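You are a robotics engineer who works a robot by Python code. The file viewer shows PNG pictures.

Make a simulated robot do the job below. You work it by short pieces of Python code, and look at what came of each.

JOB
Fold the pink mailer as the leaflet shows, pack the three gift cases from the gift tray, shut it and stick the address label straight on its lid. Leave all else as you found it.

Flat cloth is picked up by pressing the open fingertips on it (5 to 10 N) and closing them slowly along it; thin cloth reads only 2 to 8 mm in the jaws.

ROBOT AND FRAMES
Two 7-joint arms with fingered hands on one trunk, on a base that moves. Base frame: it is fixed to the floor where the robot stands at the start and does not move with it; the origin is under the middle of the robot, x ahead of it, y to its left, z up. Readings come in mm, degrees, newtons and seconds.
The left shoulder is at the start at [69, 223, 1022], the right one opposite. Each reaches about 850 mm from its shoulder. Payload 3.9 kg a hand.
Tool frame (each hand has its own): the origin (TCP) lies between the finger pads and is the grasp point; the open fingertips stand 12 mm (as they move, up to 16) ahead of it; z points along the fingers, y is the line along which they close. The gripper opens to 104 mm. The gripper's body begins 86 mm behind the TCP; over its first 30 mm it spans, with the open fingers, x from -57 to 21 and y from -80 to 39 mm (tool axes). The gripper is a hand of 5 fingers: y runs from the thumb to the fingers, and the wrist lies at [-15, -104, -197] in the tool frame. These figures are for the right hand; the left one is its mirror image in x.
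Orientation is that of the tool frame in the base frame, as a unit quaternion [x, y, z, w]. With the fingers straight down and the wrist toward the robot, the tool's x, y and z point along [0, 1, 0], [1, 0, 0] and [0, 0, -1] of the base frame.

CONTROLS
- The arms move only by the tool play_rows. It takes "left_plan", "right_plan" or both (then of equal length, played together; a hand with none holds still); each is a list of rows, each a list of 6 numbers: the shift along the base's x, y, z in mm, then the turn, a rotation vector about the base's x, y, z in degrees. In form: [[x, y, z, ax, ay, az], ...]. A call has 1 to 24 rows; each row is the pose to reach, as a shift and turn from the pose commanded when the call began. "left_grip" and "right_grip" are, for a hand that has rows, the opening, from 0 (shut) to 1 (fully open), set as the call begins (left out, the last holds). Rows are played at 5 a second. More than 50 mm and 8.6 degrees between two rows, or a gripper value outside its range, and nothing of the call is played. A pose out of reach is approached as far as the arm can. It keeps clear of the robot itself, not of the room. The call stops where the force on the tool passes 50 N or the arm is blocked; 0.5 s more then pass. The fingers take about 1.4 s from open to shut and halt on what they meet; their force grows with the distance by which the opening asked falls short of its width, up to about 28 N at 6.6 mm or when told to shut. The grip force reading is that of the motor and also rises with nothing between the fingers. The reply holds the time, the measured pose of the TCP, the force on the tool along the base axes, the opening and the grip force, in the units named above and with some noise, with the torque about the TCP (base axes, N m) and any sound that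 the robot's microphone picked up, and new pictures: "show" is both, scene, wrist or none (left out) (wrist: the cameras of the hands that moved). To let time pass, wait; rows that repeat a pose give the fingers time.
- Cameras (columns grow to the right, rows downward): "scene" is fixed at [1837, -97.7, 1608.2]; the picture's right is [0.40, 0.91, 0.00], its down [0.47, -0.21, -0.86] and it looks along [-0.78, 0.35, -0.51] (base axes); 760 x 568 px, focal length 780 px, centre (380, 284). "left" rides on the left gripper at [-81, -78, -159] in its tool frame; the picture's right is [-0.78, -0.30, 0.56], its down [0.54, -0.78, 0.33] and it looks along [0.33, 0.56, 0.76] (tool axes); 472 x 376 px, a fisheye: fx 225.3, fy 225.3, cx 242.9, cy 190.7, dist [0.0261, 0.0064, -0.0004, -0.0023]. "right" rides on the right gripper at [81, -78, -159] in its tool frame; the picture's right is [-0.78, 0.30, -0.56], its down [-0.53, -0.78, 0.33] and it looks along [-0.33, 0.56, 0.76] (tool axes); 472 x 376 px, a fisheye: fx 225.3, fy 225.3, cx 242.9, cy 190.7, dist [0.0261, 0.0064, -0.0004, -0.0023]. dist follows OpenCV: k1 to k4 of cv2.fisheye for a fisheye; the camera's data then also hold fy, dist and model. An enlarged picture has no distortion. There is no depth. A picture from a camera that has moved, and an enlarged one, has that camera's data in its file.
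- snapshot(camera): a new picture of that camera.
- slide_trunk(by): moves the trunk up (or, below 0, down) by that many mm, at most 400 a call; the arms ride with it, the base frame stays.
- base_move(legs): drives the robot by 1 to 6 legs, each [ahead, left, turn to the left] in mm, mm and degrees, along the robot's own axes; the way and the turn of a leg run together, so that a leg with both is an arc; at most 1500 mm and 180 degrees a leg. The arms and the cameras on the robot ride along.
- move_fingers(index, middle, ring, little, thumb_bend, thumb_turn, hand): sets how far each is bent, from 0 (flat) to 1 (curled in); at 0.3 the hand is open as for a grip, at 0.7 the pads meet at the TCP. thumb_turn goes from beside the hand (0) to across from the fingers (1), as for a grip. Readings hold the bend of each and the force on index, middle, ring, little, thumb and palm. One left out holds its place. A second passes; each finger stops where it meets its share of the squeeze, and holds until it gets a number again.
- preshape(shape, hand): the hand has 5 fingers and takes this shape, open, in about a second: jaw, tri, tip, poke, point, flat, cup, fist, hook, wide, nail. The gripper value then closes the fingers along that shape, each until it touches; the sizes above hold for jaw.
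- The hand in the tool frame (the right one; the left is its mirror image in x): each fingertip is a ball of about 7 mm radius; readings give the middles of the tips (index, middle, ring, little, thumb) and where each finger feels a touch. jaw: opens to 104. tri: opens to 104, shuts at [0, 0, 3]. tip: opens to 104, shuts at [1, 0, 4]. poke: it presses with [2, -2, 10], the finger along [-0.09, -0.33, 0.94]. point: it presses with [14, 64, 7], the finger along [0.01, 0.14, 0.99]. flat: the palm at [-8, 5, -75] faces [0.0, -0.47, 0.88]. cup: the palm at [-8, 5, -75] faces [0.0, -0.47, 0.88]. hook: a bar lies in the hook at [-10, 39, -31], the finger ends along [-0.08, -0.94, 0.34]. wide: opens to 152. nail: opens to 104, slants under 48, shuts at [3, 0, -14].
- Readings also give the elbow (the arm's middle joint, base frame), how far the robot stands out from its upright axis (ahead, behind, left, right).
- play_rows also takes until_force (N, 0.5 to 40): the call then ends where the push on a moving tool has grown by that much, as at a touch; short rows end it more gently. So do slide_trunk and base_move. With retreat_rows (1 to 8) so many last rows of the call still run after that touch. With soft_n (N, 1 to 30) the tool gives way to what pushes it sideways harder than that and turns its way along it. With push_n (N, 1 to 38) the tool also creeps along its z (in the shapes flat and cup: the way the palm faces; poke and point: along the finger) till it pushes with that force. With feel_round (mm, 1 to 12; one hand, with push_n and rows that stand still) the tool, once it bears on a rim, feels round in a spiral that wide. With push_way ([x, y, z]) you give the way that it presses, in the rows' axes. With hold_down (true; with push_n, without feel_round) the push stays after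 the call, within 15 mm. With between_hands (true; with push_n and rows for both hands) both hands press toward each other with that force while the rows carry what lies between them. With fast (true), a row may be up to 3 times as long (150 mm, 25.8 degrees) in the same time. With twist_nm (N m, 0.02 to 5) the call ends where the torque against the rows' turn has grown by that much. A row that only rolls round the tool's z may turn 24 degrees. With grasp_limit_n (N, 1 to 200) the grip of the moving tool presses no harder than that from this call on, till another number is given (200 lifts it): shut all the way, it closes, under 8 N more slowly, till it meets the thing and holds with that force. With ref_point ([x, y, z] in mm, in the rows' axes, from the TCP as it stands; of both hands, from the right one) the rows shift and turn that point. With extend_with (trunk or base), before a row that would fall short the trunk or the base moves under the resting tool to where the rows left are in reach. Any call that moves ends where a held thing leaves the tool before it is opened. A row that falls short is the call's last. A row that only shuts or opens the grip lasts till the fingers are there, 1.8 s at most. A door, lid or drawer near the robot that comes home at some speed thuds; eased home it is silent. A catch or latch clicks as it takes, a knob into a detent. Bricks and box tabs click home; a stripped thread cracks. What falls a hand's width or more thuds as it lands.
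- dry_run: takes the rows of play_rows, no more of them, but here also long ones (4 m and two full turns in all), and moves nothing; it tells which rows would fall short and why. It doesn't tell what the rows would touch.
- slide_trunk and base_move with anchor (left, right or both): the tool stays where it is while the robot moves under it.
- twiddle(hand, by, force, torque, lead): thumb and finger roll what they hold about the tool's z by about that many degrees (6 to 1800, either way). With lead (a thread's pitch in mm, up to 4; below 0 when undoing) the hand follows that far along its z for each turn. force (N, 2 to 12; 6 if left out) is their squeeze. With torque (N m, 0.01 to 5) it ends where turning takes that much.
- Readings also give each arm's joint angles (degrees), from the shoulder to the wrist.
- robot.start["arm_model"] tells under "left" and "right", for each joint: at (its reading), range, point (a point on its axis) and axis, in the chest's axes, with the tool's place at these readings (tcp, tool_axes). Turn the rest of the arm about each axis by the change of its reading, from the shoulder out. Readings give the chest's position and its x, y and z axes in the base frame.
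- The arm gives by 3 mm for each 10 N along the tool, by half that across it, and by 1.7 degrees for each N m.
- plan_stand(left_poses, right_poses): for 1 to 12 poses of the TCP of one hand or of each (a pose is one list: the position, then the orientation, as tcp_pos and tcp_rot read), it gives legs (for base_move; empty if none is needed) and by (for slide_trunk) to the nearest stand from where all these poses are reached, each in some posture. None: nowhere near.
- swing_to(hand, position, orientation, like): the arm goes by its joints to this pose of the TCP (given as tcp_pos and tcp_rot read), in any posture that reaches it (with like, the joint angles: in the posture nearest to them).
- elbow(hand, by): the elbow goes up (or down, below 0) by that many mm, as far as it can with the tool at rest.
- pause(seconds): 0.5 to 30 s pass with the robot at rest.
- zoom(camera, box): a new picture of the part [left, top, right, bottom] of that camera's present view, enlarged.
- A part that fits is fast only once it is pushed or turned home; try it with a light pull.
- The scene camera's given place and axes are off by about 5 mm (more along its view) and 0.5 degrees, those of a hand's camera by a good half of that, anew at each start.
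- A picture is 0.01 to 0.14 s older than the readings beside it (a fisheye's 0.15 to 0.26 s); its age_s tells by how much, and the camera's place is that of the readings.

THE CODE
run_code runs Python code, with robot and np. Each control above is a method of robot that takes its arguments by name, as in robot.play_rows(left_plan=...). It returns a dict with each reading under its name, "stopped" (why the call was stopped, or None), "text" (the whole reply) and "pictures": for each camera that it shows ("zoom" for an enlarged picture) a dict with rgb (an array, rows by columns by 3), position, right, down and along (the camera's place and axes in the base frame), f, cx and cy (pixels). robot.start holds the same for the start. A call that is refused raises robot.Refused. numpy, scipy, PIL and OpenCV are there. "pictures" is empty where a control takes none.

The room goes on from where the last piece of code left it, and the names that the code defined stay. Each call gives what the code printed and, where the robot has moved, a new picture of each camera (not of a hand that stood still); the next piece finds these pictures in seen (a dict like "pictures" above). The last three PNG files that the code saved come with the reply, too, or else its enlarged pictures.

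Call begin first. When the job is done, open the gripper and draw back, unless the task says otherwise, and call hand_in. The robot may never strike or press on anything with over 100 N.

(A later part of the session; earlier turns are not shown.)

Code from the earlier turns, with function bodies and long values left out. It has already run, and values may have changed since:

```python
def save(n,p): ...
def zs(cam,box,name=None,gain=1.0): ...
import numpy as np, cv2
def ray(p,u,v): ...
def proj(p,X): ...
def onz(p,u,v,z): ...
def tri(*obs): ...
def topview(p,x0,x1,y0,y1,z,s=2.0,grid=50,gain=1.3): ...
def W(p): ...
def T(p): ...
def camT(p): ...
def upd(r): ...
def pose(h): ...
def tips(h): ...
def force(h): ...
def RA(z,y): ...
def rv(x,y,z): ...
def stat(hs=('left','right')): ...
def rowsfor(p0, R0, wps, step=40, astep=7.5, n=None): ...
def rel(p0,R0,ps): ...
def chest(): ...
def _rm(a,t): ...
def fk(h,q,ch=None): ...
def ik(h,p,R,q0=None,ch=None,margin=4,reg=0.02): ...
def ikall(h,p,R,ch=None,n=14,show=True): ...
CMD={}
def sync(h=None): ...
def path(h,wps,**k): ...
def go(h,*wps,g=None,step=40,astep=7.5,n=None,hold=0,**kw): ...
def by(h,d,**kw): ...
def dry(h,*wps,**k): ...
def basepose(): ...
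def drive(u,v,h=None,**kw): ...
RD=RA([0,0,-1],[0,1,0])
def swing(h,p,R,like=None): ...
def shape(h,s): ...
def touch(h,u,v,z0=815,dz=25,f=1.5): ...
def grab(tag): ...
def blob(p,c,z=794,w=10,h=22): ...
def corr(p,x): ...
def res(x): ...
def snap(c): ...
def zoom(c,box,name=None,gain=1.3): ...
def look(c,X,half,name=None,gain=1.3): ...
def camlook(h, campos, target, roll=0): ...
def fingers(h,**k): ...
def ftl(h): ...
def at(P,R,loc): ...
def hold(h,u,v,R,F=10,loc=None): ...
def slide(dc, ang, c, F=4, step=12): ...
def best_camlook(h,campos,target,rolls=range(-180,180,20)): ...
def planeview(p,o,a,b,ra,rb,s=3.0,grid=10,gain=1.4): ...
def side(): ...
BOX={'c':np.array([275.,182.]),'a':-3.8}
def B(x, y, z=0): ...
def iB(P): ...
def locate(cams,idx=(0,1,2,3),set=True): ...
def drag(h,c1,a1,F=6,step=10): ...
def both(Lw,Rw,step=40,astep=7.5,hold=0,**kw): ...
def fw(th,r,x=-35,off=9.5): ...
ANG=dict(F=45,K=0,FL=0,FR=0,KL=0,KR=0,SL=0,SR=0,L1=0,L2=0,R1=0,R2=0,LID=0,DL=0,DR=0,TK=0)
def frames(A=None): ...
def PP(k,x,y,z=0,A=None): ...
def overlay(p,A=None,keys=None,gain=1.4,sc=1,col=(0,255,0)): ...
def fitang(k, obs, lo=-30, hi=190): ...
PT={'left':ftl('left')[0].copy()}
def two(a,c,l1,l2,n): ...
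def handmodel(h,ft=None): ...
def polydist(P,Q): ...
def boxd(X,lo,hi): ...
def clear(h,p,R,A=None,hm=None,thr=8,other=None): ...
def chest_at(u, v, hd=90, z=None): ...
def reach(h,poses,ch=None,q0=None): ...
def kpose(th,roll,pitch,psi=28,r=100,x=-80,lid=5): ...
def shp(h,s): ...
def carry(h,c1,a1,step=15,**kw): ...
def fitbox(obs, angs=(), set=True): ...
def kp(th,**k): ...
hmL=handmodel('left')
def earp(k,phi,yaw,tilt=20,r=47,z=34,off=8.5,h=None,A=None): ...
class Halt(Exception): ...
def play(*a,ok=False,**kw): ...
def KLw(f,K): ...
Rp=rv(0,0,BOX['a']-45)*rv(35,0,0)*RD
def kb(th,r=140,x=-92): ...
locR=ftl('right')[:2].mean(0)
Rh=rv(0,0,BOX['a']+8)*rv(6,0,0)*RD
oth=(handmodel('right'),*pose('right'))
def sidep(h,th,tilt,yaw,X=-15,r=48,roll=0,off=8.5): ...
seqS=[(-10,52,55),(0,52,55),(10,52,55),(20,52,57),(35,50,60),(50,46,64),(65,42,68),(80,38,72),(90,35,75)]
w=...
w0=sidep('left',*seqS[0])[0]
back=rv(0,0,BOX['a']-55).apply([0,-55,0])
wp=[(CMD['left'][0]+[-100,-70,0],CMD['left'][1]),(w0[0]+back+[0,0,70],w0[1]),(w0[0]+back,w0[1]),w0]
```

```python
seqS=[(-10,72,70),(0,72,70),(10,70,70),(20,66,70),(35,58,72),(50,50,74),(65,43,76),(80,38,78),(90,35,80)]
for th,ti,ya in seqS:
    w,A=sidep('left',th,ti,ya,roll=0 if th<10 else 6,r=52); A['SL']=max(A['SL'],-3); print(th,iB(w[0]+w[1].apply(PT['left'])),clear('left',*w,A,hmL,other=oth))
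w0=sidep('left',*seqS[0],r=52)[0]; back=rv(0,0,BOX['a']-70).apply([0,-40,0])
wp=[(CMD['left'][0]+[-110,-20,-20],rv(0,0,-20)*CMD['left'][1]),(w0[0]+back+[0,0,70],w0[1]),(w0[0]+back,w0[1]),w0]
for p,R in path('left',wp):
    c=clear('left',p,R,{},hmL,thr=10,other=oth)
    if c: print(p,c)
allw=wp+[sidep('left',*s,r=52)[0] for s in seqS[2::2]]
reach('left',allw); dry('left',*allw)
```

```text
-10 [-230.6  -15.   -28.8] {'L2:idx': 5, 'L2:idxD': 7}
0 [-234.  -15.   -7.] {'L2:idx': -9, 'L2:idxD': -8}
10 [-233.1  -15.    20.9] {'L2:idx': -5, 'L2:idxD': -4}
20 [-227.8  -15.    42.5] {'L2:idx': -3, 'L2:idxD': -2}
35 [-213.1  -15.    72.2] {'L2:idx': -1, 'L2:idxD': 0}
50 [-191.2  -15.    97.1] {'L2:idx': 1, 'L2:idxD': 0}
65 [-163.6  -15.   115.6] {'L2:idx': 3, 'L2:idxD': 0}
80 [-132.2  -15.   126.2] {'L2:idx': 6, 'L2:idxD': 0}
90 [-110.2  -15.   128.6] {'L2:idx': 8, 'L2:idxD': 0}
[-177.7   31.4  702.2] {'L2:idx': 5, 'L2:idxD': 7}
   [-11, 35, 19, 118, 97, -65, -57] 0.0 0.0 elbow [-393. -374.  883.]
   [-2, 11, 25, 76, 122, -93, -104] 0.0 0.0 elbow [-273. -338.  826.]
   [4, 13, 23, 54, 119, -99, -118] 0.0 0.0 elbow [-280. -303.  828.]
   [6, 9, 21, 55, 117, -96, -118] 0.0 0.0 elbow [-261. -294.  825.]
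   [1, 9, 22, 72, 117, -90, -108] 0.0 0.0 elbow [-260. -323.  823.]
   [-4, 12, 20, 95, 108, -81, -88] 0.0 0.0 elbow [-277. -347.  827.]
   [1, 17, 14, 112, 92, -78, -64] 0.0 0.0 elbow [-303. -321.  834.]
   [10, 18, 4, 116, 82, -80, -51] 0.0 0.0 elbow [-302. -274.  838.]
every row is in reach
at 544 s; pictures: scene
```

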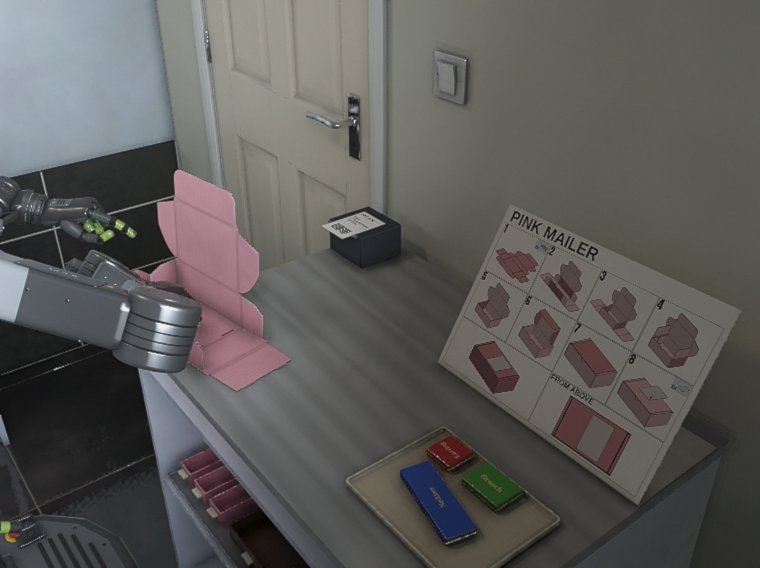

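```python
go('left',*wp); print(iB(tips('left')[0]))
for s in seqS[1:]:
    rr=go('left',sidep('left',*s,roll=0 if s[0]<10 else 6,r=52)[0],step=7,astep=4,hold=1,quiet=True); print(s[0],iB(tips('left')[0]),rr['left_finger forces'],'R',force('right'))
    if max(rr['left_finger forces'])>3: break
ANG.update(SL=s[0],L1=3,L2=3); save('a',overlay(snap('right'),sc=2)); save('b',overlay(zoom('scene',[60,150,370,380])))
```

```text
L p [-177.5   30.9  698.5] z [0.82, 0.47, -0.31] y [0.27, 0.15, 0.95] F [-0.   0.2  0.1] open 0.0 ff [0.0, 0.0, 0.0, 0.1, 0.1, 0.0] q [29, 43, -85, 54, 31, 84, 20]
   left joints allow a turn about the tool's z of: [170.0, -140.0]
[-230.3  -16.4  -32.9]
0 [-233.4  -16.   -10.3] [0.1, 0.1, 0.1, 0.1, 0.1, 0.0] R [ 2.1 -1.4 20.8]
10 [-235.9  -13.6   17.2] [0.5, 0.0, 0.0, 0.0, 0.0, 0.0] R [ 2.2 -0.8 21.1]
20 [-228.3  -14.2   39.6] [0.9, 0.1, 0.1, 0.1, 0.0, 0.0] R [ 2.7 -0.3 20.8]
35 [-214.4  -15.8   69. ] [1.2, 0.0, 0.1, 0.0, 0.0, 0.0] R [ 4.8 -0.7 21.6]
50 [-191.7  -15.8   92.8] [0.9, 0.0, 0.1, 0.0, 0.0, 0.0] R [ 4.4 -0.5 21.2]
65 [-163.9  -13.5  111.3] [0.8, 0.1, 0.0, 0.0, 0.0, 0.1] R [ 4.2 -0.6 22.2]
80 [-132.   -15.4  122.4] [0.6, 0.1, 0.0, 0.1, 0.0, 0.0] R [ 2.5 -1.  21.3]
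90 [-112.5  -13.9  124. ] [0.6, 0.1, 0.1, 0.0, 0.0, 0.0] R [ 1.1 -2.2 21.6]
at 562 s; pictures: scene, left, a.png, b.png
```

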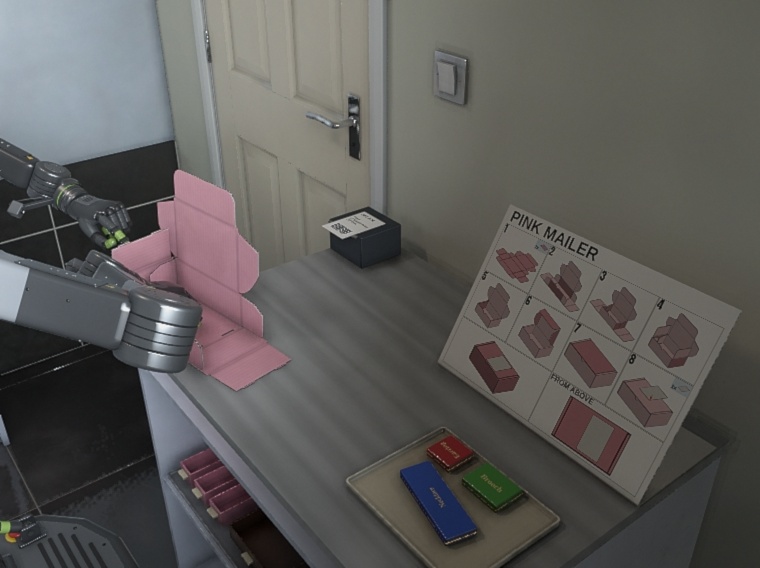

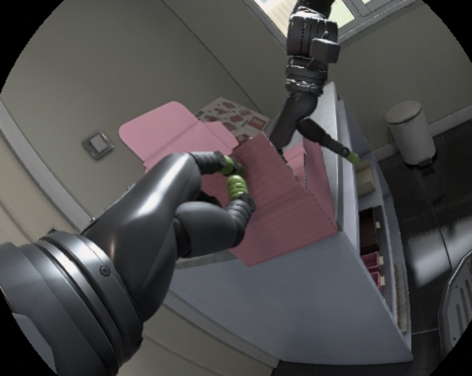

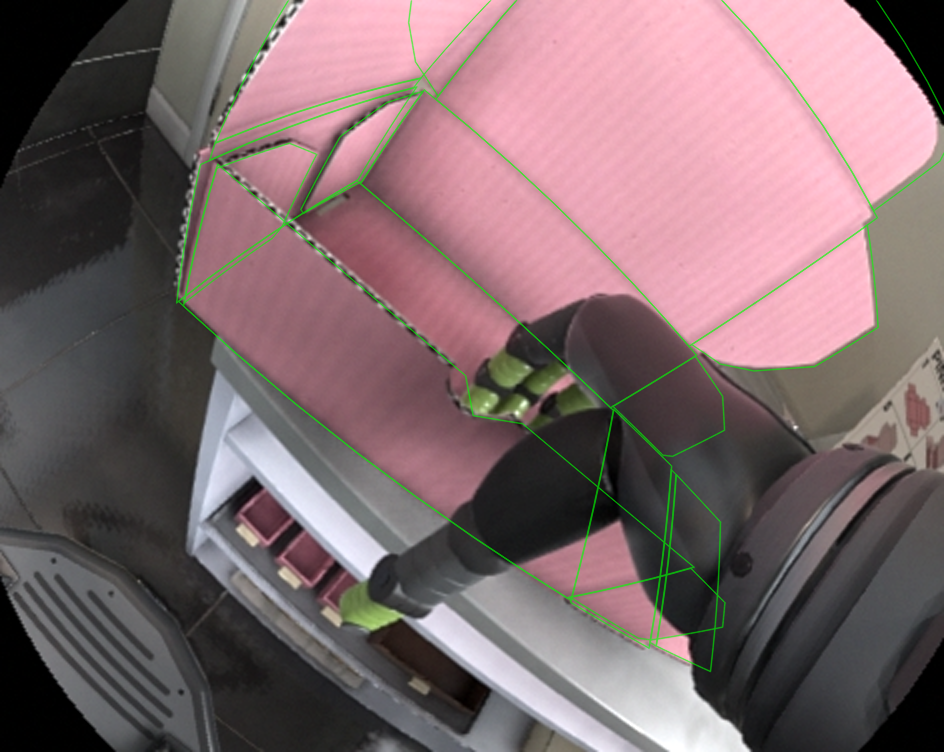

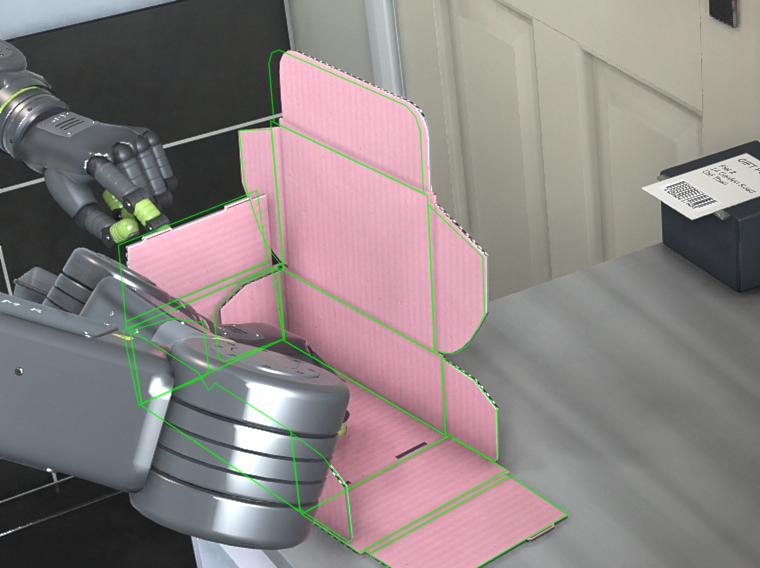

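```python
stat(['left'])
def rollp(h,gam,tilt,yaw=82,X=-15,r=50,off=8.5):
    k='L' if h=='left' else 'R'; s=1 if h=='left' else -1
    A={**ANG,'S'+k:90,k+'1':gam/2,k+'2':gam/2}
    R=rv(0,0,BOX['a']-s*yaw)*rv(tilt,0,0)*RD
    return at(PP(k+'2',s*X,r,-off,A),R,PT[h]),A
seqR=[(15,33),(30,30),(45,27),(60,23),(75,18),(90,12)]
for g,t in seqR:
    w,A=rollp('left',g,t); print(g,clear('left',*w,A,hmL,other=oth))
dry('left',*[rollp('left',g,t)[0] for g,t in seqR])
for g,t in seqR:
    rr=go('left',rollp('left',g,t)[0],step=6,astep=4,hold=1,quiet=True); print(g,iB(tips('left')[0]),rr['left_finger forces'],'R',force('right'))
    if max(rr['left_finger forces'])>5: break
ANG.update(SL=90,L1=g/2,L2=g/2); save('a',overlay(snap('right'),sc=2)); look('right',B(-100,-20,60),55,'b'); look('scene',B(-90,0,60),90,'c')
```

```text
L p [-89.8  46.  879.2] z [0.54, 0.2, -0.82] y [0.77, 0.27, 0.57] F [ 0.8 -0.3 -0.8] open 0.0 ff [0.6, 0.1, 0.1, 0.0, 0.0, 0.0] q [80, 66, -107, 116, -3, 16, 68]
   left joints allow a turn about the tool's z of: [260.0, -170.0]
15 {'L2:idxD': 0}
30 {'L2:idxD': 0}
45 {'L2:idxD': 0}
60 {'L2:idxD': 0}
75 {'L2:idxD': 0}
90 {'L2:idxD': 0}
every row is in reach
15 [-103.2  -13.8  121.3] [0.9, 0.0, 0.1, 0.0, 0.1, 0.0] R [ 3.5 -0.8 21.9]
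30 [-88.2 -13.6 119.9] [1.6, 0.1, 0.0, 0.0, 0.0, 0.1] R [ 3.2 -1.1 22.1]
45 [-74.2 -13.1 115.1] [2.0, 0.0, 0.1, 0.0, 0.0, 0.1] R [ 4.2  0.  21.1]
60 [-65.8 -12.6 104.3] [1.9, 0.0, 0.1, 0.1, 0.0, 0.1] R [ 2.5 -0.9 22.3]
75 [-56.9 -13.9  94.8] [1.5, 0.0, 0.0, 0.0, 0.1, 0.1] R [ 2.4 -1.2 22.1]
90 [-53.5 -12.9  79.9] [1.8, 0.0, 0.0, 0.0, 0.1, 0.1] R [ 0.3 -1.5 21.3]
at 569 s; pictures: scene, left, a.png, b.png, c.png
```

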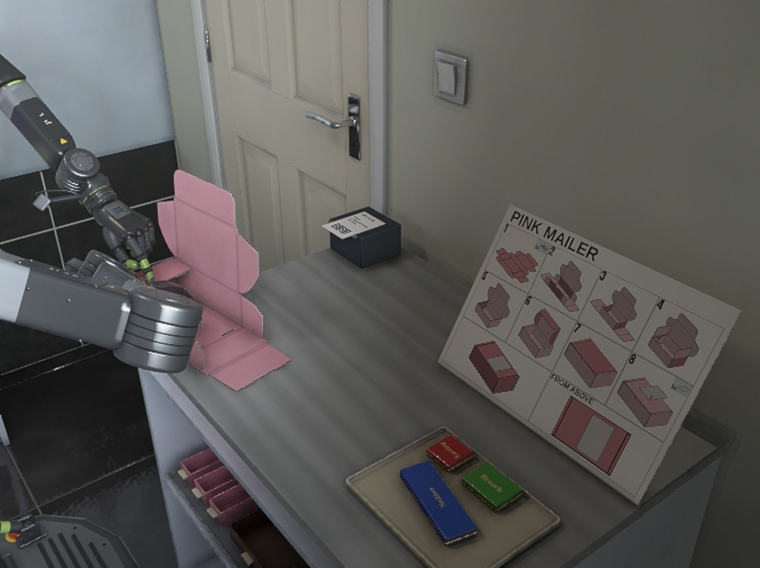

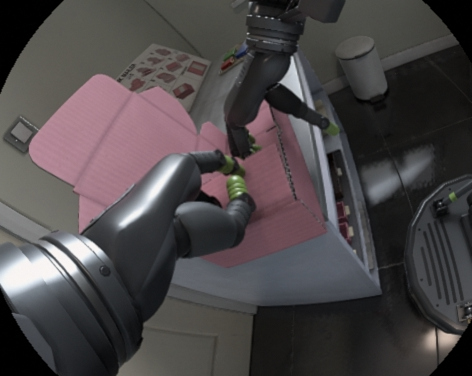

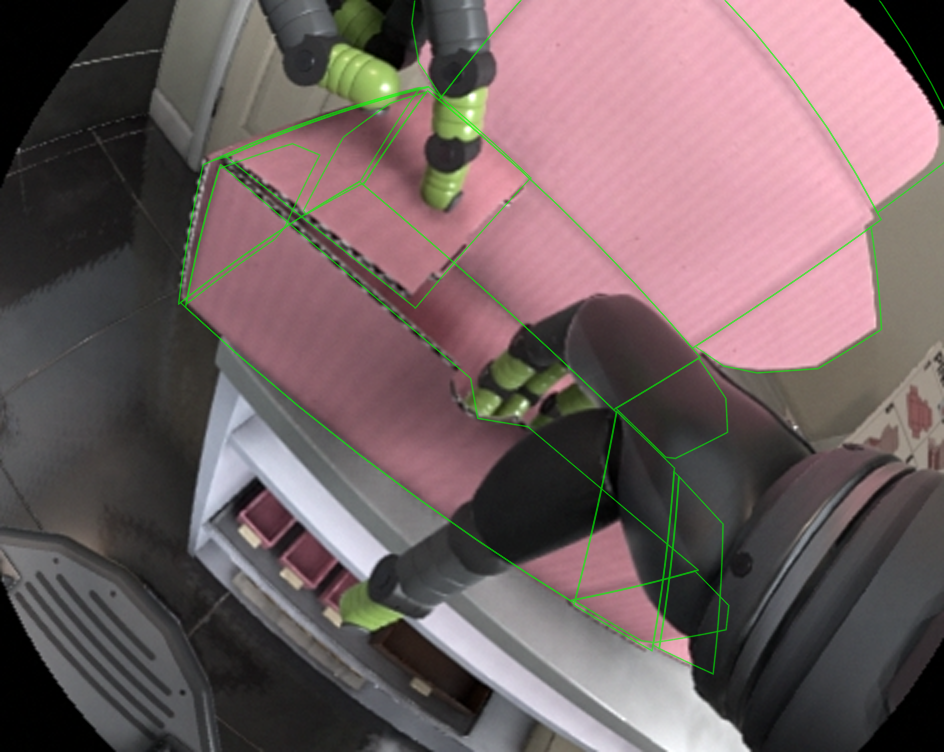

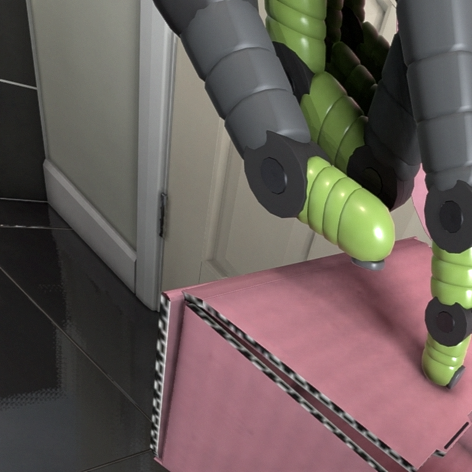

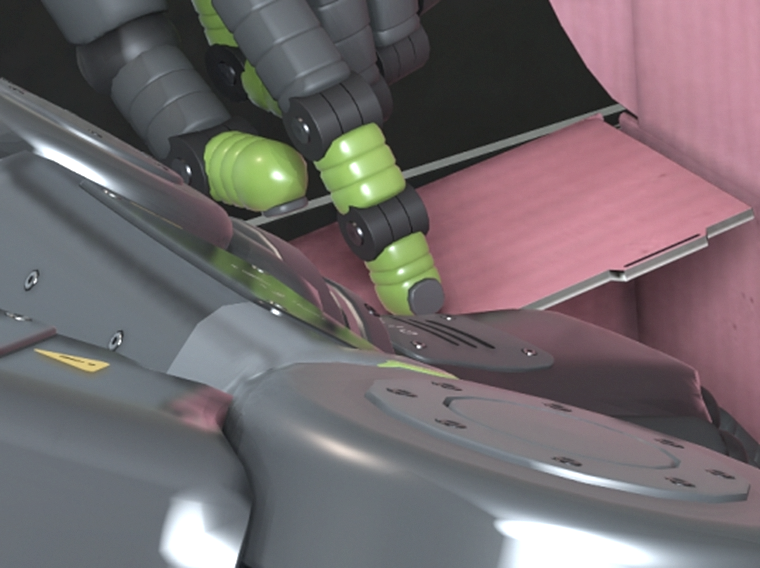

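```python
go('left',*[rollp('left',g,t)[0] for g,t in((75,18),(60,23),(45,27),(30,30),(15,33),(0,35))],step=8,astep=4,quiet=True)
go('left',sidep('left',75,38,80,r=52,roll=0)[0],sidep('left',58,40,80,r=52,roll=0)[0],step=8,astep=4,quiet=True)
go('left',CMD['left'][0]+[-60,-15,25],quiet=True); stat(['left'])
shape('left','jaw'); upd(robot.pause(seconds=1.5)); print(ftl('left'))
ANG.update(SL=62,L1=25,L2=25); PR=snap('right'); save('a',overlay(PR,sc=2,keys=['B','SL','L1','L2','F','FL','KL'])); Z2=zoom('scene',[60,150,370,380]); save('b',overlay(Z2,keys=['B','SL','L1','L2']))
```

```text
L p [-215.3   21.4  877.6] z [0.6, 0.22, -0.77] y [0.72, 0.26, 0.64] F [ 0.6 -0.1  0.6] open 0.0 ff [0.0, 0.0, 0.1, 0.1, 0.1, 0.1] q [70, 82, -100, 108, 0, 41, 59]
   left joints allow a turn about the tool's z of: [260.0, -40.0]
[[ -6.7  58.8   3.2]
 [ 10.3  59.2   3.8]
 [ 26.6  59.5   0.3]
 [ 44.   57.  -18.8]
 [  0.9 -59.3   2.2]]
at 578 s; pictures: scene, left, a.png, b.png
```

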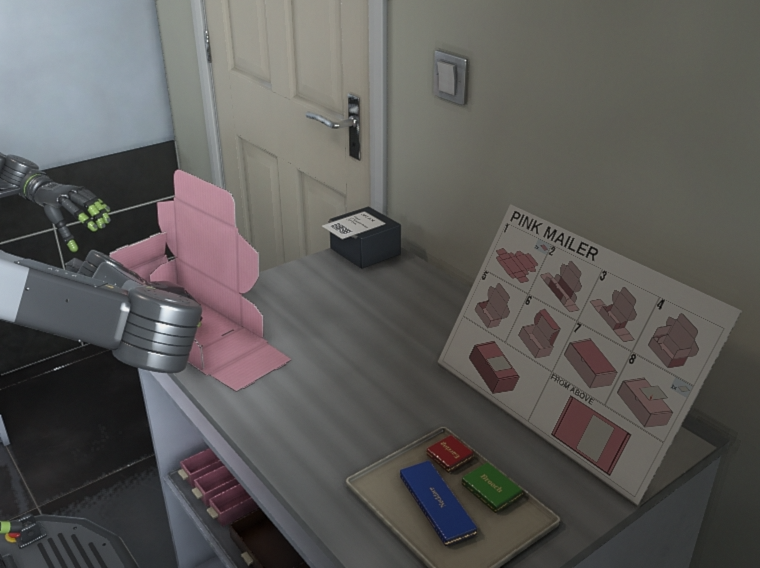

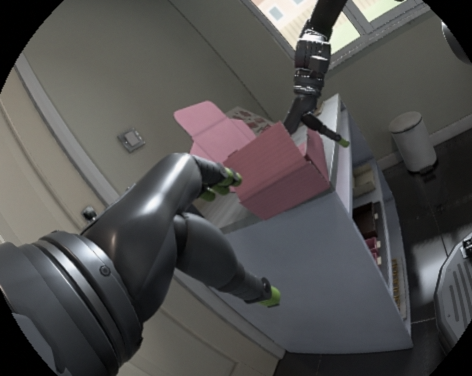

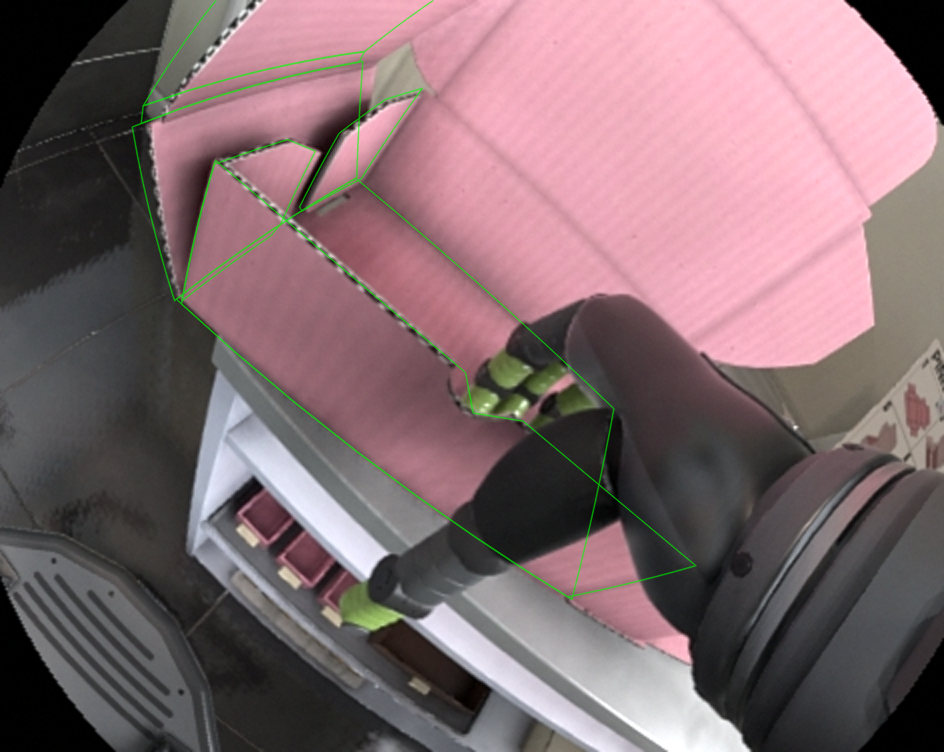

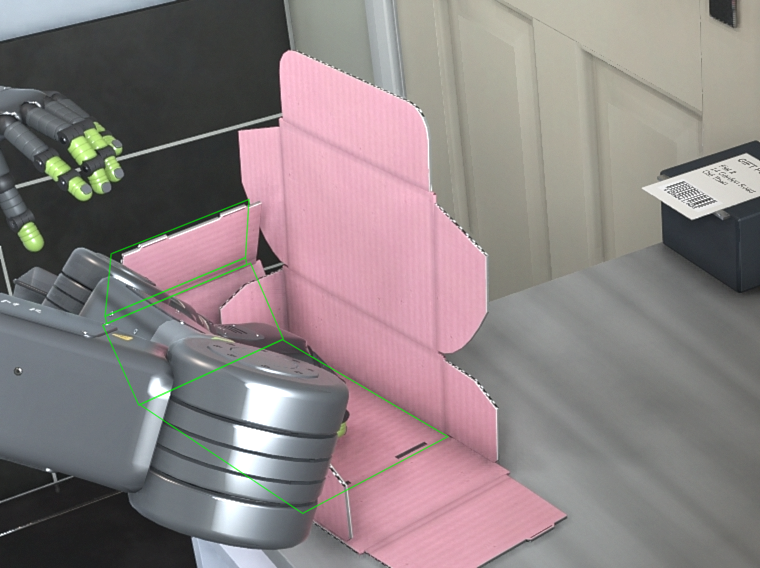

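```python
def jawft(h,o):
    y=o/2+7; f=np.array([[6,y,3.5],[-11,y,4],[-27.5,y+0.5,0],[-43,y+1,-13 if o<80 else -18],[0,-y,2.5]]); return f*[1 if h=='right' else -1,1,1]
def jawp(h,S,gam,tau,margin,r=48,off=8.5,Y=-12,xth=117.3):
    k='L' if h=='left' else 'R'; s=1 if h=='left' else -1
    A={**ANG,'S'+k:S,k+'1':gam/2,k+'2':gam/2}
    F=iB(PP(k+'2',0,r,-off,A)); fx=s*F[0]; t=np.radians(tau)
    g=float(np.clip((fx+xth+margin)/np.cos(t),14,118))
    R=rv(0,0,BOX['a']-s*90)*rv(tau,0,0)*RD
    return at(B(F[0],Y,F[2]),R,[0,g/2,3.7]),g-14,A
seqJ=[(55,50,35,60),(70,52,35,50),(80,53,35,40),(89,58,33,25),(90,75,28,10),(90,90,22,2),(90,105,16,0),(90,120,10,0),(90,135,5,0),(90,148,0,0),(90,158,-2,0),(90,168,-4,0),(90,178,-5,0)]
for s in seqJ:
    w,o,A=jawp('left',*s); 
    if s[0]<70: A['SL']=70
    print(s,round(o,1),iB(w[0]),clear('left',*w,A,handmodel('left',jawft('left',o)),other=oth,thr=5))
reach('left',[jawp('left',*s)[0] for s in seqJ[::2]]); dry('left',*[jawp('left',*s)[0] for s in seqJ])
```

```text
(55, 50, 35, 60) 27.4 [-162.5  -12.   103.3] {}
(70, 52, 35, 50) 53.7 [-141.7  -12.   100.7] {'L2:ringD': 4, 'L2:idxD': 0, 'L2:midD': 0}
(80, 53, 35, 40) 67.0 [-126.2  -12.    95.4] {'L2:ringD': 4, 'L2:idxD': 0, 'L2:midD': 0}
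(89, 58, 33, 25) 72.2 [-108.2  -12.    88.1] {'L2:ringD': 4, 'L2:idxD': 1, 'L2:midD': 0}
(90, 75, 28, 10) 62.9 [-95.1 -12.   80.5] {'L2:ringD': 4, 'L2:idxD': 0, 'L2:midD': 0}
(90, 90, 22, 2) 55.5 [-88.5 -12.   73. ] {'SL:thD': 4, 'L2:ringD': 4, 'L2:idxD': 0, 'L2:midD': 0}
(90, 105, 16, 0) 52.1 [-86.6 -12.   63.7] {'FL:thD': 4, 'SL:thD': 1, 'L2:ringD': 4, 'L2:idxD': 0, 'L2:midD': 0}
(90, 120, 10, 0) 48.2 [-87.3 -12.   54.4] {'FL:thD': 3, 'SL:thD': 1, 'L2:ringD': 3, 'L2:idxD': 0, 'L2:midD': 0}
(90, 135, 5, 0) 42.0 [-89.7 -12.   45.3] {'FL:thD': 3, 'SL:thD': 1, 'L2:ringD': 3, 'L2:idxD': 0, 'L2:midD': 0}
(90, 148, 0, 0) 34.7 [-93.  -12.   38.8] {'FL:thD': 3, 'SL:thD': 1, 'L2:ringD': 3, 'L2:idxD': 0, 'L2:midD': 0}
(90, 158, -2, 0) 28.1 [-96.1 -12.   33.9] {'FL:thD': 3, 'SL:thD': 1, 'L2:ringD': 2, 'L2:idxD': 0, 'L2:midD': 0}
(90, 168, -4, 0) 20.6 [-99.8 -12.   29.9] {'FL:thD': 3, 'SL:thD': 1, 'L2:ringD': 2, 'L2:idxD': 0, 'L2:midD': 0}
(90, 178, -5, 0) 12.6 [-103.7  -12.    26.8] {'FL:thD': 3, 'SL:thD': 1, 'L2:ringD': 1, 'L2:litD': 3, 'L2:idxD': 0, 'L2:midD': 0}
   [85, 63, -108, 111, -10, 28, 76] 0.0 0.0 elbow [-487. -168. 1117.]
   [83, 58, -107, 110, -9, 23, 76] 0.0 0.0 elbow [-469. -141. 1107.]
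   [92, 49, -117, 110, -11, 15, 82] 0.0 0.0 elbow [-438. -100. 1133.]
   [106, 37, -133, 110, -9, 9, 91] 0.0 0.0 elbow [-387.  -61. 1195.]
   [114, 25, -143, 108, -8, 7, 100] 0.0 0.0 elbow [-329.  -40. 1241.]
   [115, 21, -143, 107, -45, 10, 139] 0.0 0.0 elbow [-311.  -34. 1245.]
   [114, 21, -143, 107, -54, 12, 148] 0.0 0.0 elbow [-307.  -32. 1244.]
every row is in reach
at 578 s; pictures: scene
```

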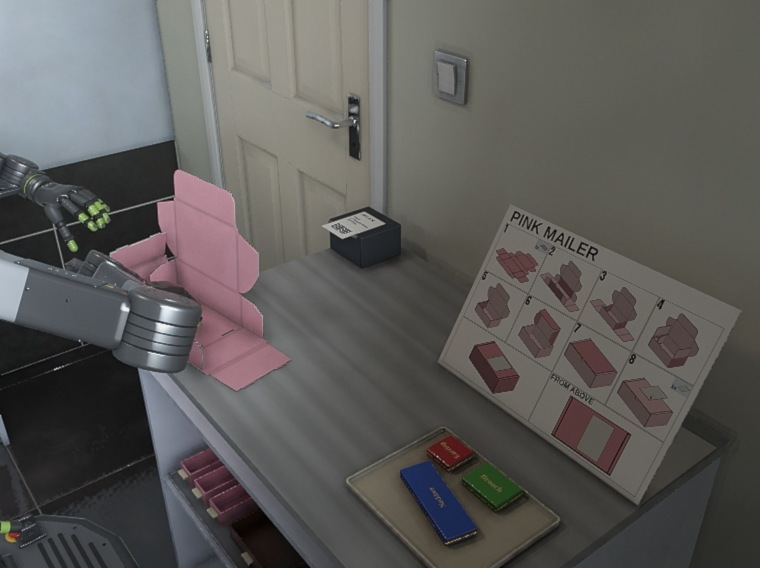

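```python
r=upd(robot.elbow(hand='left',by=-180)); sync('left'); stat(['left']); print(T(r['left_elbow']))
def jawq(h,S,gam,tau,o=None,**k):
    w,o0,A=jawp(h,S,gam,tau,0,**k)
    if o is None: return w,o0,A
    p,R=w; return (p+R.apply([0,(o0-o)/2,0]),R),o,A
seqJ=[(52,50,35,72),(70,52,35,72),(80,53,35,72),(89,58,33,72),(90,75,28,63),(90,90,22,56),(90,105,16,52),(90,120,10,48),(90,135,5,42)]
dry('left',*[jawq('left',*s)[0] for s in seqJ]); reach('left',[jawq('left',*s)[0] for s in seqJ[::2]])
last=None
for s in seqJ:
    w,o,A=jawq('left',*s)
    rr=go('left',w,g=None if o==last else o/104,step=12 if last is None else 6,astep=4,hold=2,quiet=True,grasp_limit_n=200); last=o
    t=iB(tips('left')); print(s,t[0],t[4],rr['left_opening'],rr['left_finger forces'],force('left'),'R',force('right'))
    if max(rr['left_finger forces'])>7: break
ANG.update({k:A[k] for k in('SL','L1','L2')}); save('a',overlay(snap('right'),sc=2,keys=['B','SL','L1','L2','F','FL','KL'])); look('right',B(-90,-20,60),65,'b'); look('scene',B(-90,0,60),90,'c')
```

```text
L p [-216.2   21.7  878.3] z [0.6, 0.22, -0.77] y [0.72, 0.26, 0.64] F [-0.4 -0.3  0.5] open 98.6 ff [0.0, 0.0, 0.0, 0.0, 0.0, 0.0] q [-4, 50, 4, 108, -58, 63, 105]
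[-454.5 -333.7  936.7]
every row is in reach
   [17, 42, -15, 108, -74, 65, 118] 0.0 0.0 elbow [-416. -254.  911.]
   [22, 36, -22, 110, -82, 62, 126] 0.0 0.0 elbow [-388. -225.  898.]
   [28, 32, -29, 109, -94, 63, 135] 0.0 0.0 elbow [-368. -197.  897.]
   [34, 30, -36, 109, -105, 69, 145] 0.0 0.0 elbow [-355. -166.  907.]
   [39, 28, -42, 108, -112, 76, 151] 0.0 0.0 elbow [-344. -144.  917.]
(52, 50, 35, 72) [-150.   -19.5  107.6] [-220.9  -12.9   59.2] 71.0 [0.1, 0.0, 0.0, 0.0, 0.1, 0.0] [-0.5 -0.2  0.9] R [ 2.  -2.2 22.9]
(70, 52, 35, 72) [-114.4  -19.6  114.3] [-185.3  -13.    65.9] 71.0 [0.1, 0.1, 0.0, 0.1, 0.0, 0.0] [ 0.2 -0.5 -0.7] R [ 3.2 -1.6 22.3]
(80, 53, 35, 72) [-92.  -19.8 114.4] [-162.9  -13.2   66. ] 71.0 [0.4, 0.1, 0.0, 0.1, 0.0, 0.1] [-1.   0.7  0.6] R [ 0.7 -1.9 23. ]
(89, 58, 33, 72) [-72.6 -20.  106.5] [-145.1  -13.5   60.6] 70.9 [0.0, 0.7, 0.0, 0.1, 0.1, 0.0] [-0.1  0.2  0.9] R [ 3.8 -1.3 22.5]
(90, 75, 28, 63) [-60.2 -19.9  95.5] [-128.8  -14.6   59.4] 63.9 [0.1, 1.0, 0.0, 0.0, 0.0, 0.0] [-0.6  0.2  0.5] R [ 1.8 -1.9 23.7]
(90, 90, 22, 56) [-55.6 -20.1  80.6] [-123.   -13.3   54. ] 56.3 [0.0, 1.6, 0.1, 0.0, 0.0, 0.1] [-0.3 -0.3  1.8] R [ 2.7 -0.9 22.9]
(90, 105, 16, 52) [-53.9 -18.8  67.3] [-117.8  -11.7   50.1] 52.3 [0.0, 2.4, 0.1, 0.0, 0.1, 0.0] [-0.5 -1.1  2.9] R [ 1.6 -1.7 22.2]
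(90, 120, 10, 48) [-60.  -19.3  54.6] [-116.6  -13.3   45.6] 42.6 [0.9, 1.3, 0.3, 0.1, 1.5, 0.1] [-0.5  0.8  3.7] R [ 0.  -2.4 22.6]
(90, 135, 5, 42) [-61.9 -20.7  41.6] [-119.1  -14.8   37.2] 41.9 [0.8, 0.2, 1.2, 0.1, 0.1, 0.1] [2.1 0.9 1.8] R [ 0.7 -1.5 22.9]
at 597 s; pictures: scene, left, a.png, b.png, c.png
```

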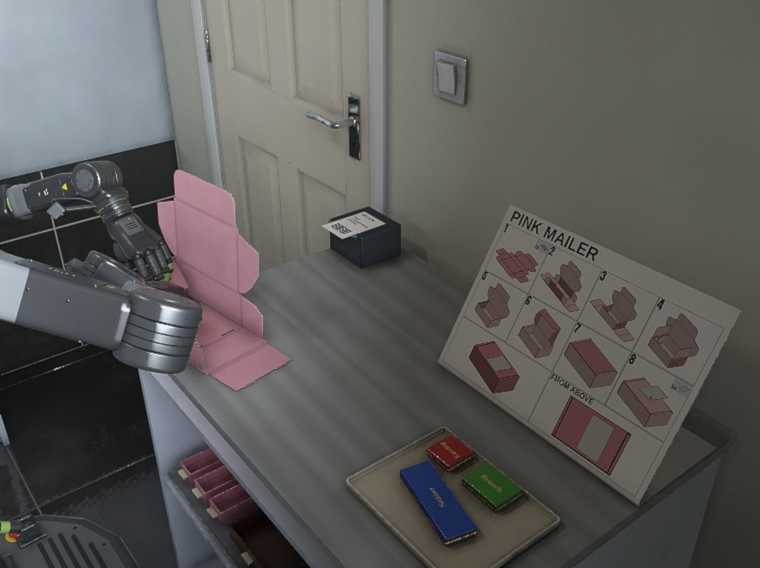

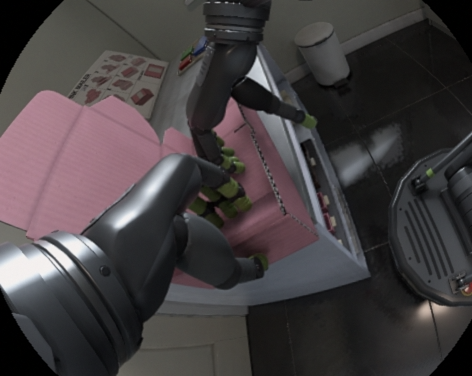

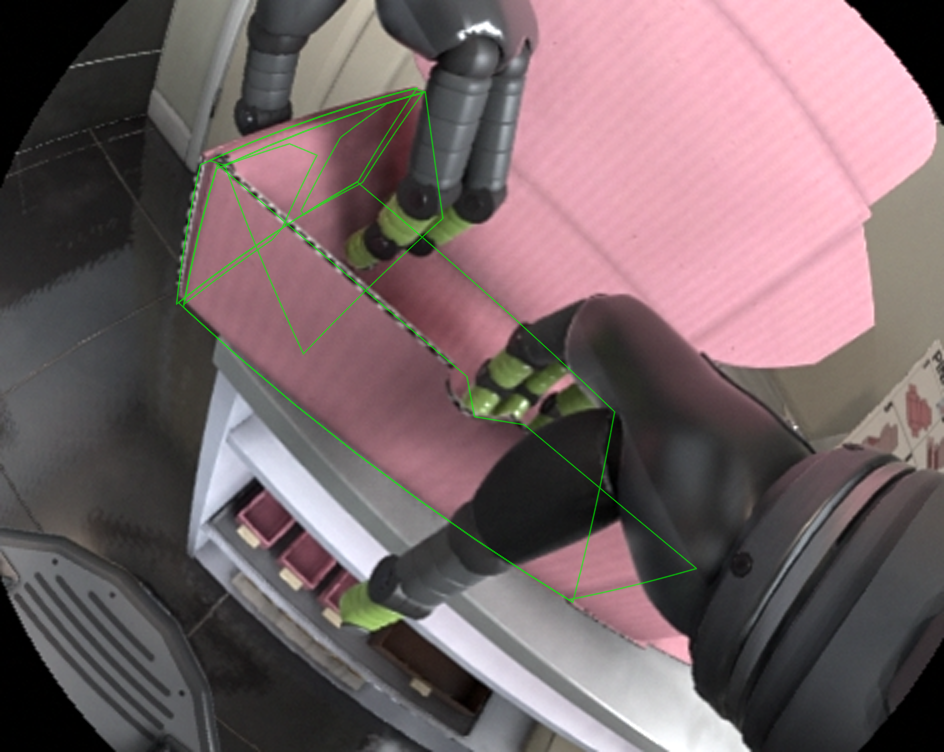

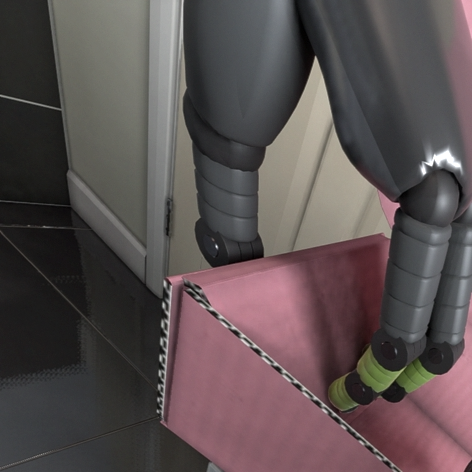

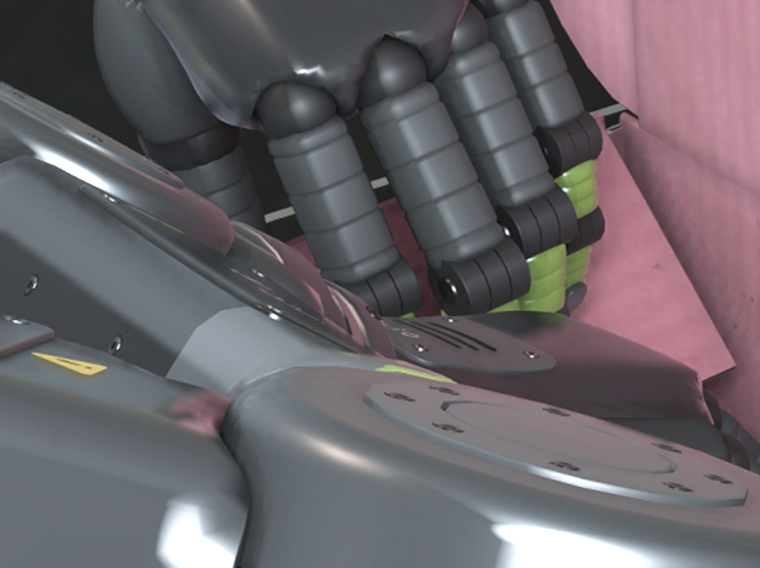

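```python
def sounds(r): return [l for l in r['text'].split('\n') if not l.startswith(('left_','right_','time_s','trunk travel','robot x','stands out','chest ','left joints','right joints'))]
for s in[(90,148,0,35),(90,158,-2,28),(90,166,-3,22),(90,173,-4,16),(90,180,-5,10)]:
    w,o,A=jawq('left',*s,r=47)
    rr=go('left',w,g=o/104,step=5,astep=4,hold=3,quiet=True)
    t=iB(tips('left')); print(s,t[0],t[4],rr['left_opening'],rr['left_finger forces'],force('left'),'R',force('right'),sounds(rr))
    if max(rr['left_finger forces'])>20: break
ANG.update({k:A[k] for k in('SL','L1','L2')}); save('a',overlay(snap('right'),sc=2,keys=['B','SL','L1','L2','F','FL','KL'])); look('right',B(-90,0,50),65,'b'); look('scene',B(-90,0,50),90,'c')
```

```text
(90, 148, 0, 35) [-74.  -18.2  33.9] [-119.2  -11.4   35.7] 32.0 [1.2, 0.3, 0.0, 0.0, 2.8, 0.1] [-0.6 -0.8  2.4] R [ 0.9 -1.9 23. ] []
(90, 158, -2, 28) [-77.6 -18.8  29.8] [-118.9  -13.2   32.1] 26.8 [0.1, 0.0, 1.1, 0.0, 1.7, 0.0] [-1.1  0.8  2.4] R [ 2.8 -0.9 23.1] []
(90, 166, -3, 22) [-84.4 -19.5  27.2] [-117.5  -14.2   29.4] 20.5 [0.3, 0.0, 0.7, 0.0, 3.2, 0.0] [-2.5  0.1  2.7] R [ 3.1 -1.9 22.2] []
(90, 173, -4, 16) [-91.  -19.9  24.9] [-116.6  -12.7   25.5] 18.0 [0.2, 0.0, 0.9, 0.0, 5.8, 0.0] [-4.6 -1.2  3.6] R [ 3.6 -1.4 22.6] []
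(90, 180, -5, 10) [-97.  -18.7  23.3] [-117.1  -12.1   26.4] 13.4 [4.6, 1.0, 1.3, 0.0, 12.2, 0.1] [-5.3 -2.   4.5] R [ 4.  -1.8 23.5] []
at 604 s; pictures: scene, left, a.png, b.png, c.png
```

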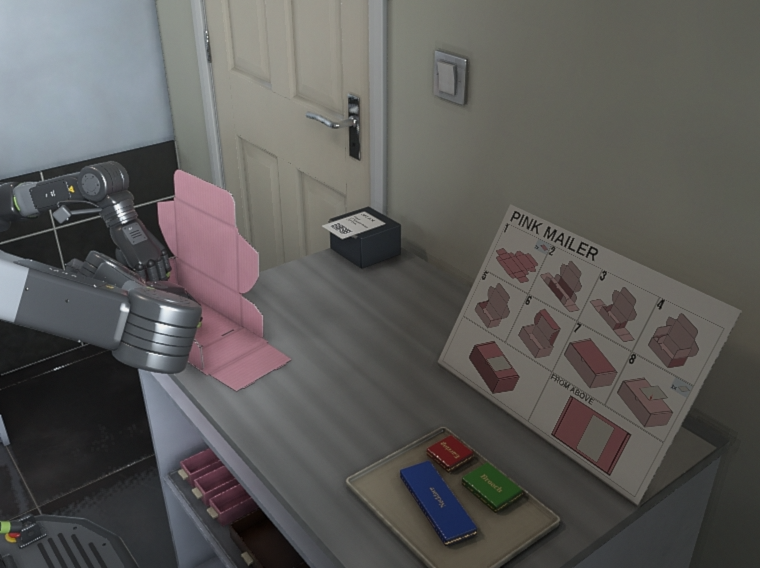

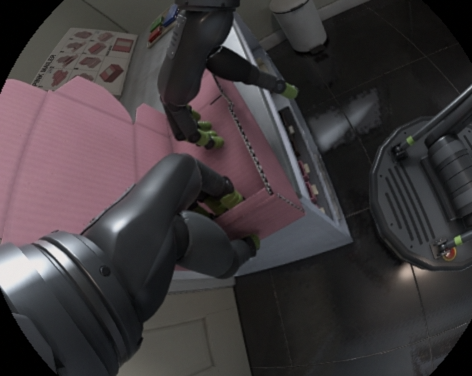

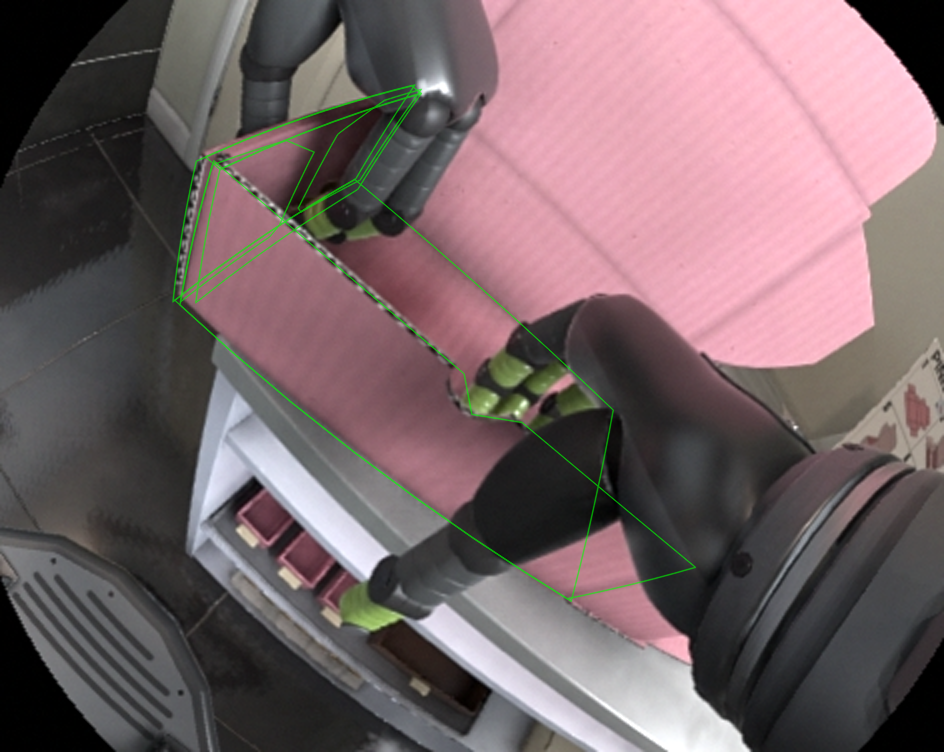

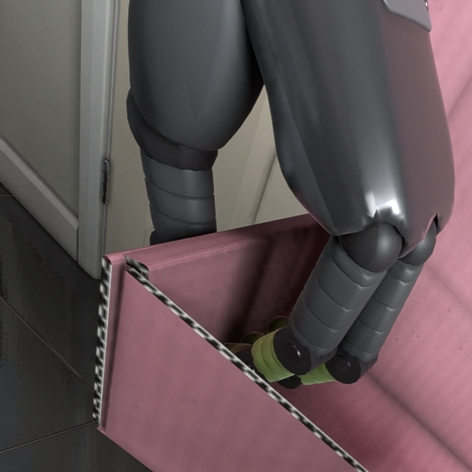

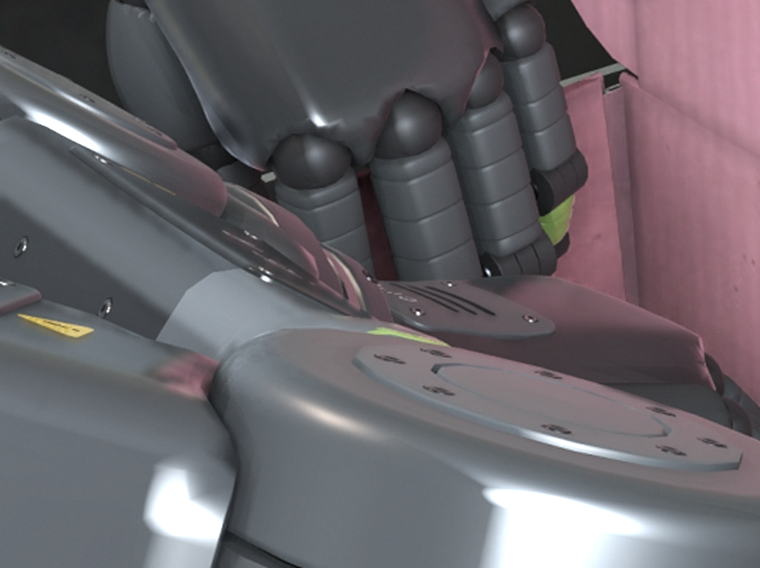

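```python
print(rr['text'][-600:])
rr=go('left',CMD['left'][0]+rv(0,0,BOX['a']).apply([-2,0,-1]),g=0,step=5,hold=6,quiet=True)
t=iB(tips('left')); print(t,rr['left_opening'],rr['left_finger forces'],force('left'),'R',force('right'),sounds(rr)); print(rr.keys())
```

```text
[[6.8, 25.9, 4.2], [-8.2, 28.8, 2.8], [-29.0, 27.1, -0.2], [-43.2, 30.3, -11.9], [23.7, -75.8, -6.9]]
right_touch: [[11.5, 27.1, 11.6], [-12.9, 27.0, 11.0], -, -, -]
right_joint angles: [71.2, 43.7, -102.0, 127.5, 14.6, -68.6, 84.5]
right_elbow: [961.2, -18.8, 1049.6]
left joints allow a turn about the tool's z of: [340.0, -40.0]
trunk travel left (down, up): [-264.0, 128.0]
robot x, y, heading: [598.8, -371.0, 104.0]
stands out: [470.0, 388.0, 449.0, 504.0]
chest position: [605.3, -386.9, 1149.5]
chest axes: [[-0.2391, 0.9692, -0.0582], [-0.9709, -0.2395, -0.0002], [-0.0142, 0.0564, 0.9983]]
[[ -98.4  -17.3   23.4]
 [ -97.    -1.5   23.2]
 [ -96.2   14.5   26. ]
 [ -95.3   30.3   37.2]
 [-116.1  -13.3   27.1]] 10.8 [11.2, 5.4, 3.0, 0.0, 22.5, 0.0] [-3.8 -2.1  5.2] R [ 1.9 -1.1 22.1] []
dict_keys(['stopped', 'text', 'time_s', 'left_tcp_pos', 'left_tcp_rot', 'left_contact_force', 'left_mean force', 'left_moment', 'left_opening', 'left_finger_force', 'left_shape', 'left_bend', 'left_finger forces', 'left_fingertips', 'left_touch', 'left_joint angles', 'left_elbow', 'right_tcp_pos', 'right_tcp_rot', 'right_contact_force', 'right_mean force', 'right_still pressing with', 'right_moment', 'right_opening', 'right_finger_force', 'right_shape', 'right_bend', 'right_finger forces', 'right_fingertips', 'right_touch', 'right_joint angles', 'right_elbow', "left joints allow a turn about the tool's z of", 'trunk travel left (down, up)', 'robot x, y, heading', 'stands out', 'chest position', 'chest axes', 'pictures'])
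at 606 s; pictures: scene
```

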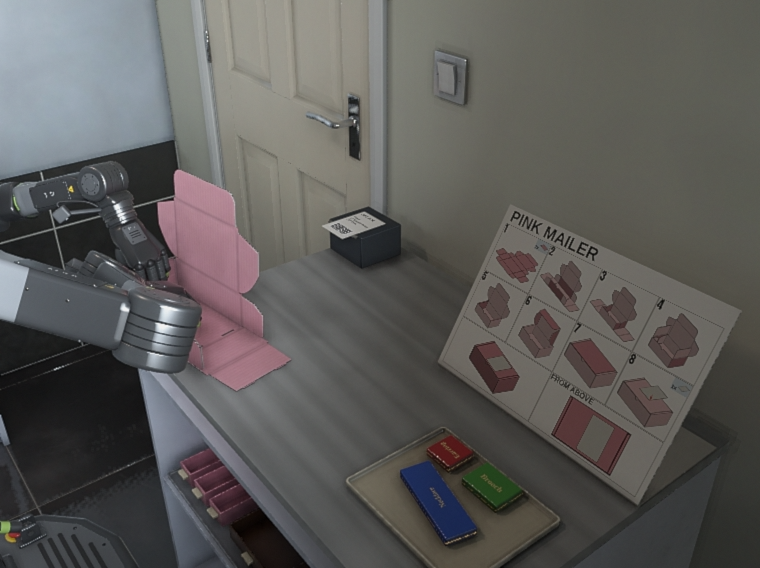

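```python
for o in(16,24,36):
    rr=go('left',CMD['left'][0],g=o/104,hold=4,quiet=True)
    t=iB(tips('left')); print(o,t[0],t[4],rr['left_opening'],rr['left_finger forces'],force('left'),sounds(rr))
look('right',B(-90,0,50),65,'b'); look('scene',B(-90,20,50),70,'c'); look('left',B(-100,-35,30),50,'a')
```

```text
16 [-93.7 -20.3  21.1] [-124.9  -14.    25.5] 15.8 [0.5, 0.3, 0.5, 0.1, 0.0, 0.1] [1.5 0.4 0.8] []
24 [-88.9 -19.5  20.9] [-125.9  -13.6   25. ] 22.3 [0.3, 0.5, 0.1, 0.0, 0.0, 0.0] [0.8 0.1 0.2] []
36 [-81.9 -19.4  19.8] [-131.   -12.2   25.1] 33.9 [0.4, 0.5, 0.1, 0.1, 0.0, 0.1] [ 0.5 -0.   0.1] []
at 613 s; pictures: scene, left, b.png, c.png, a.png
```

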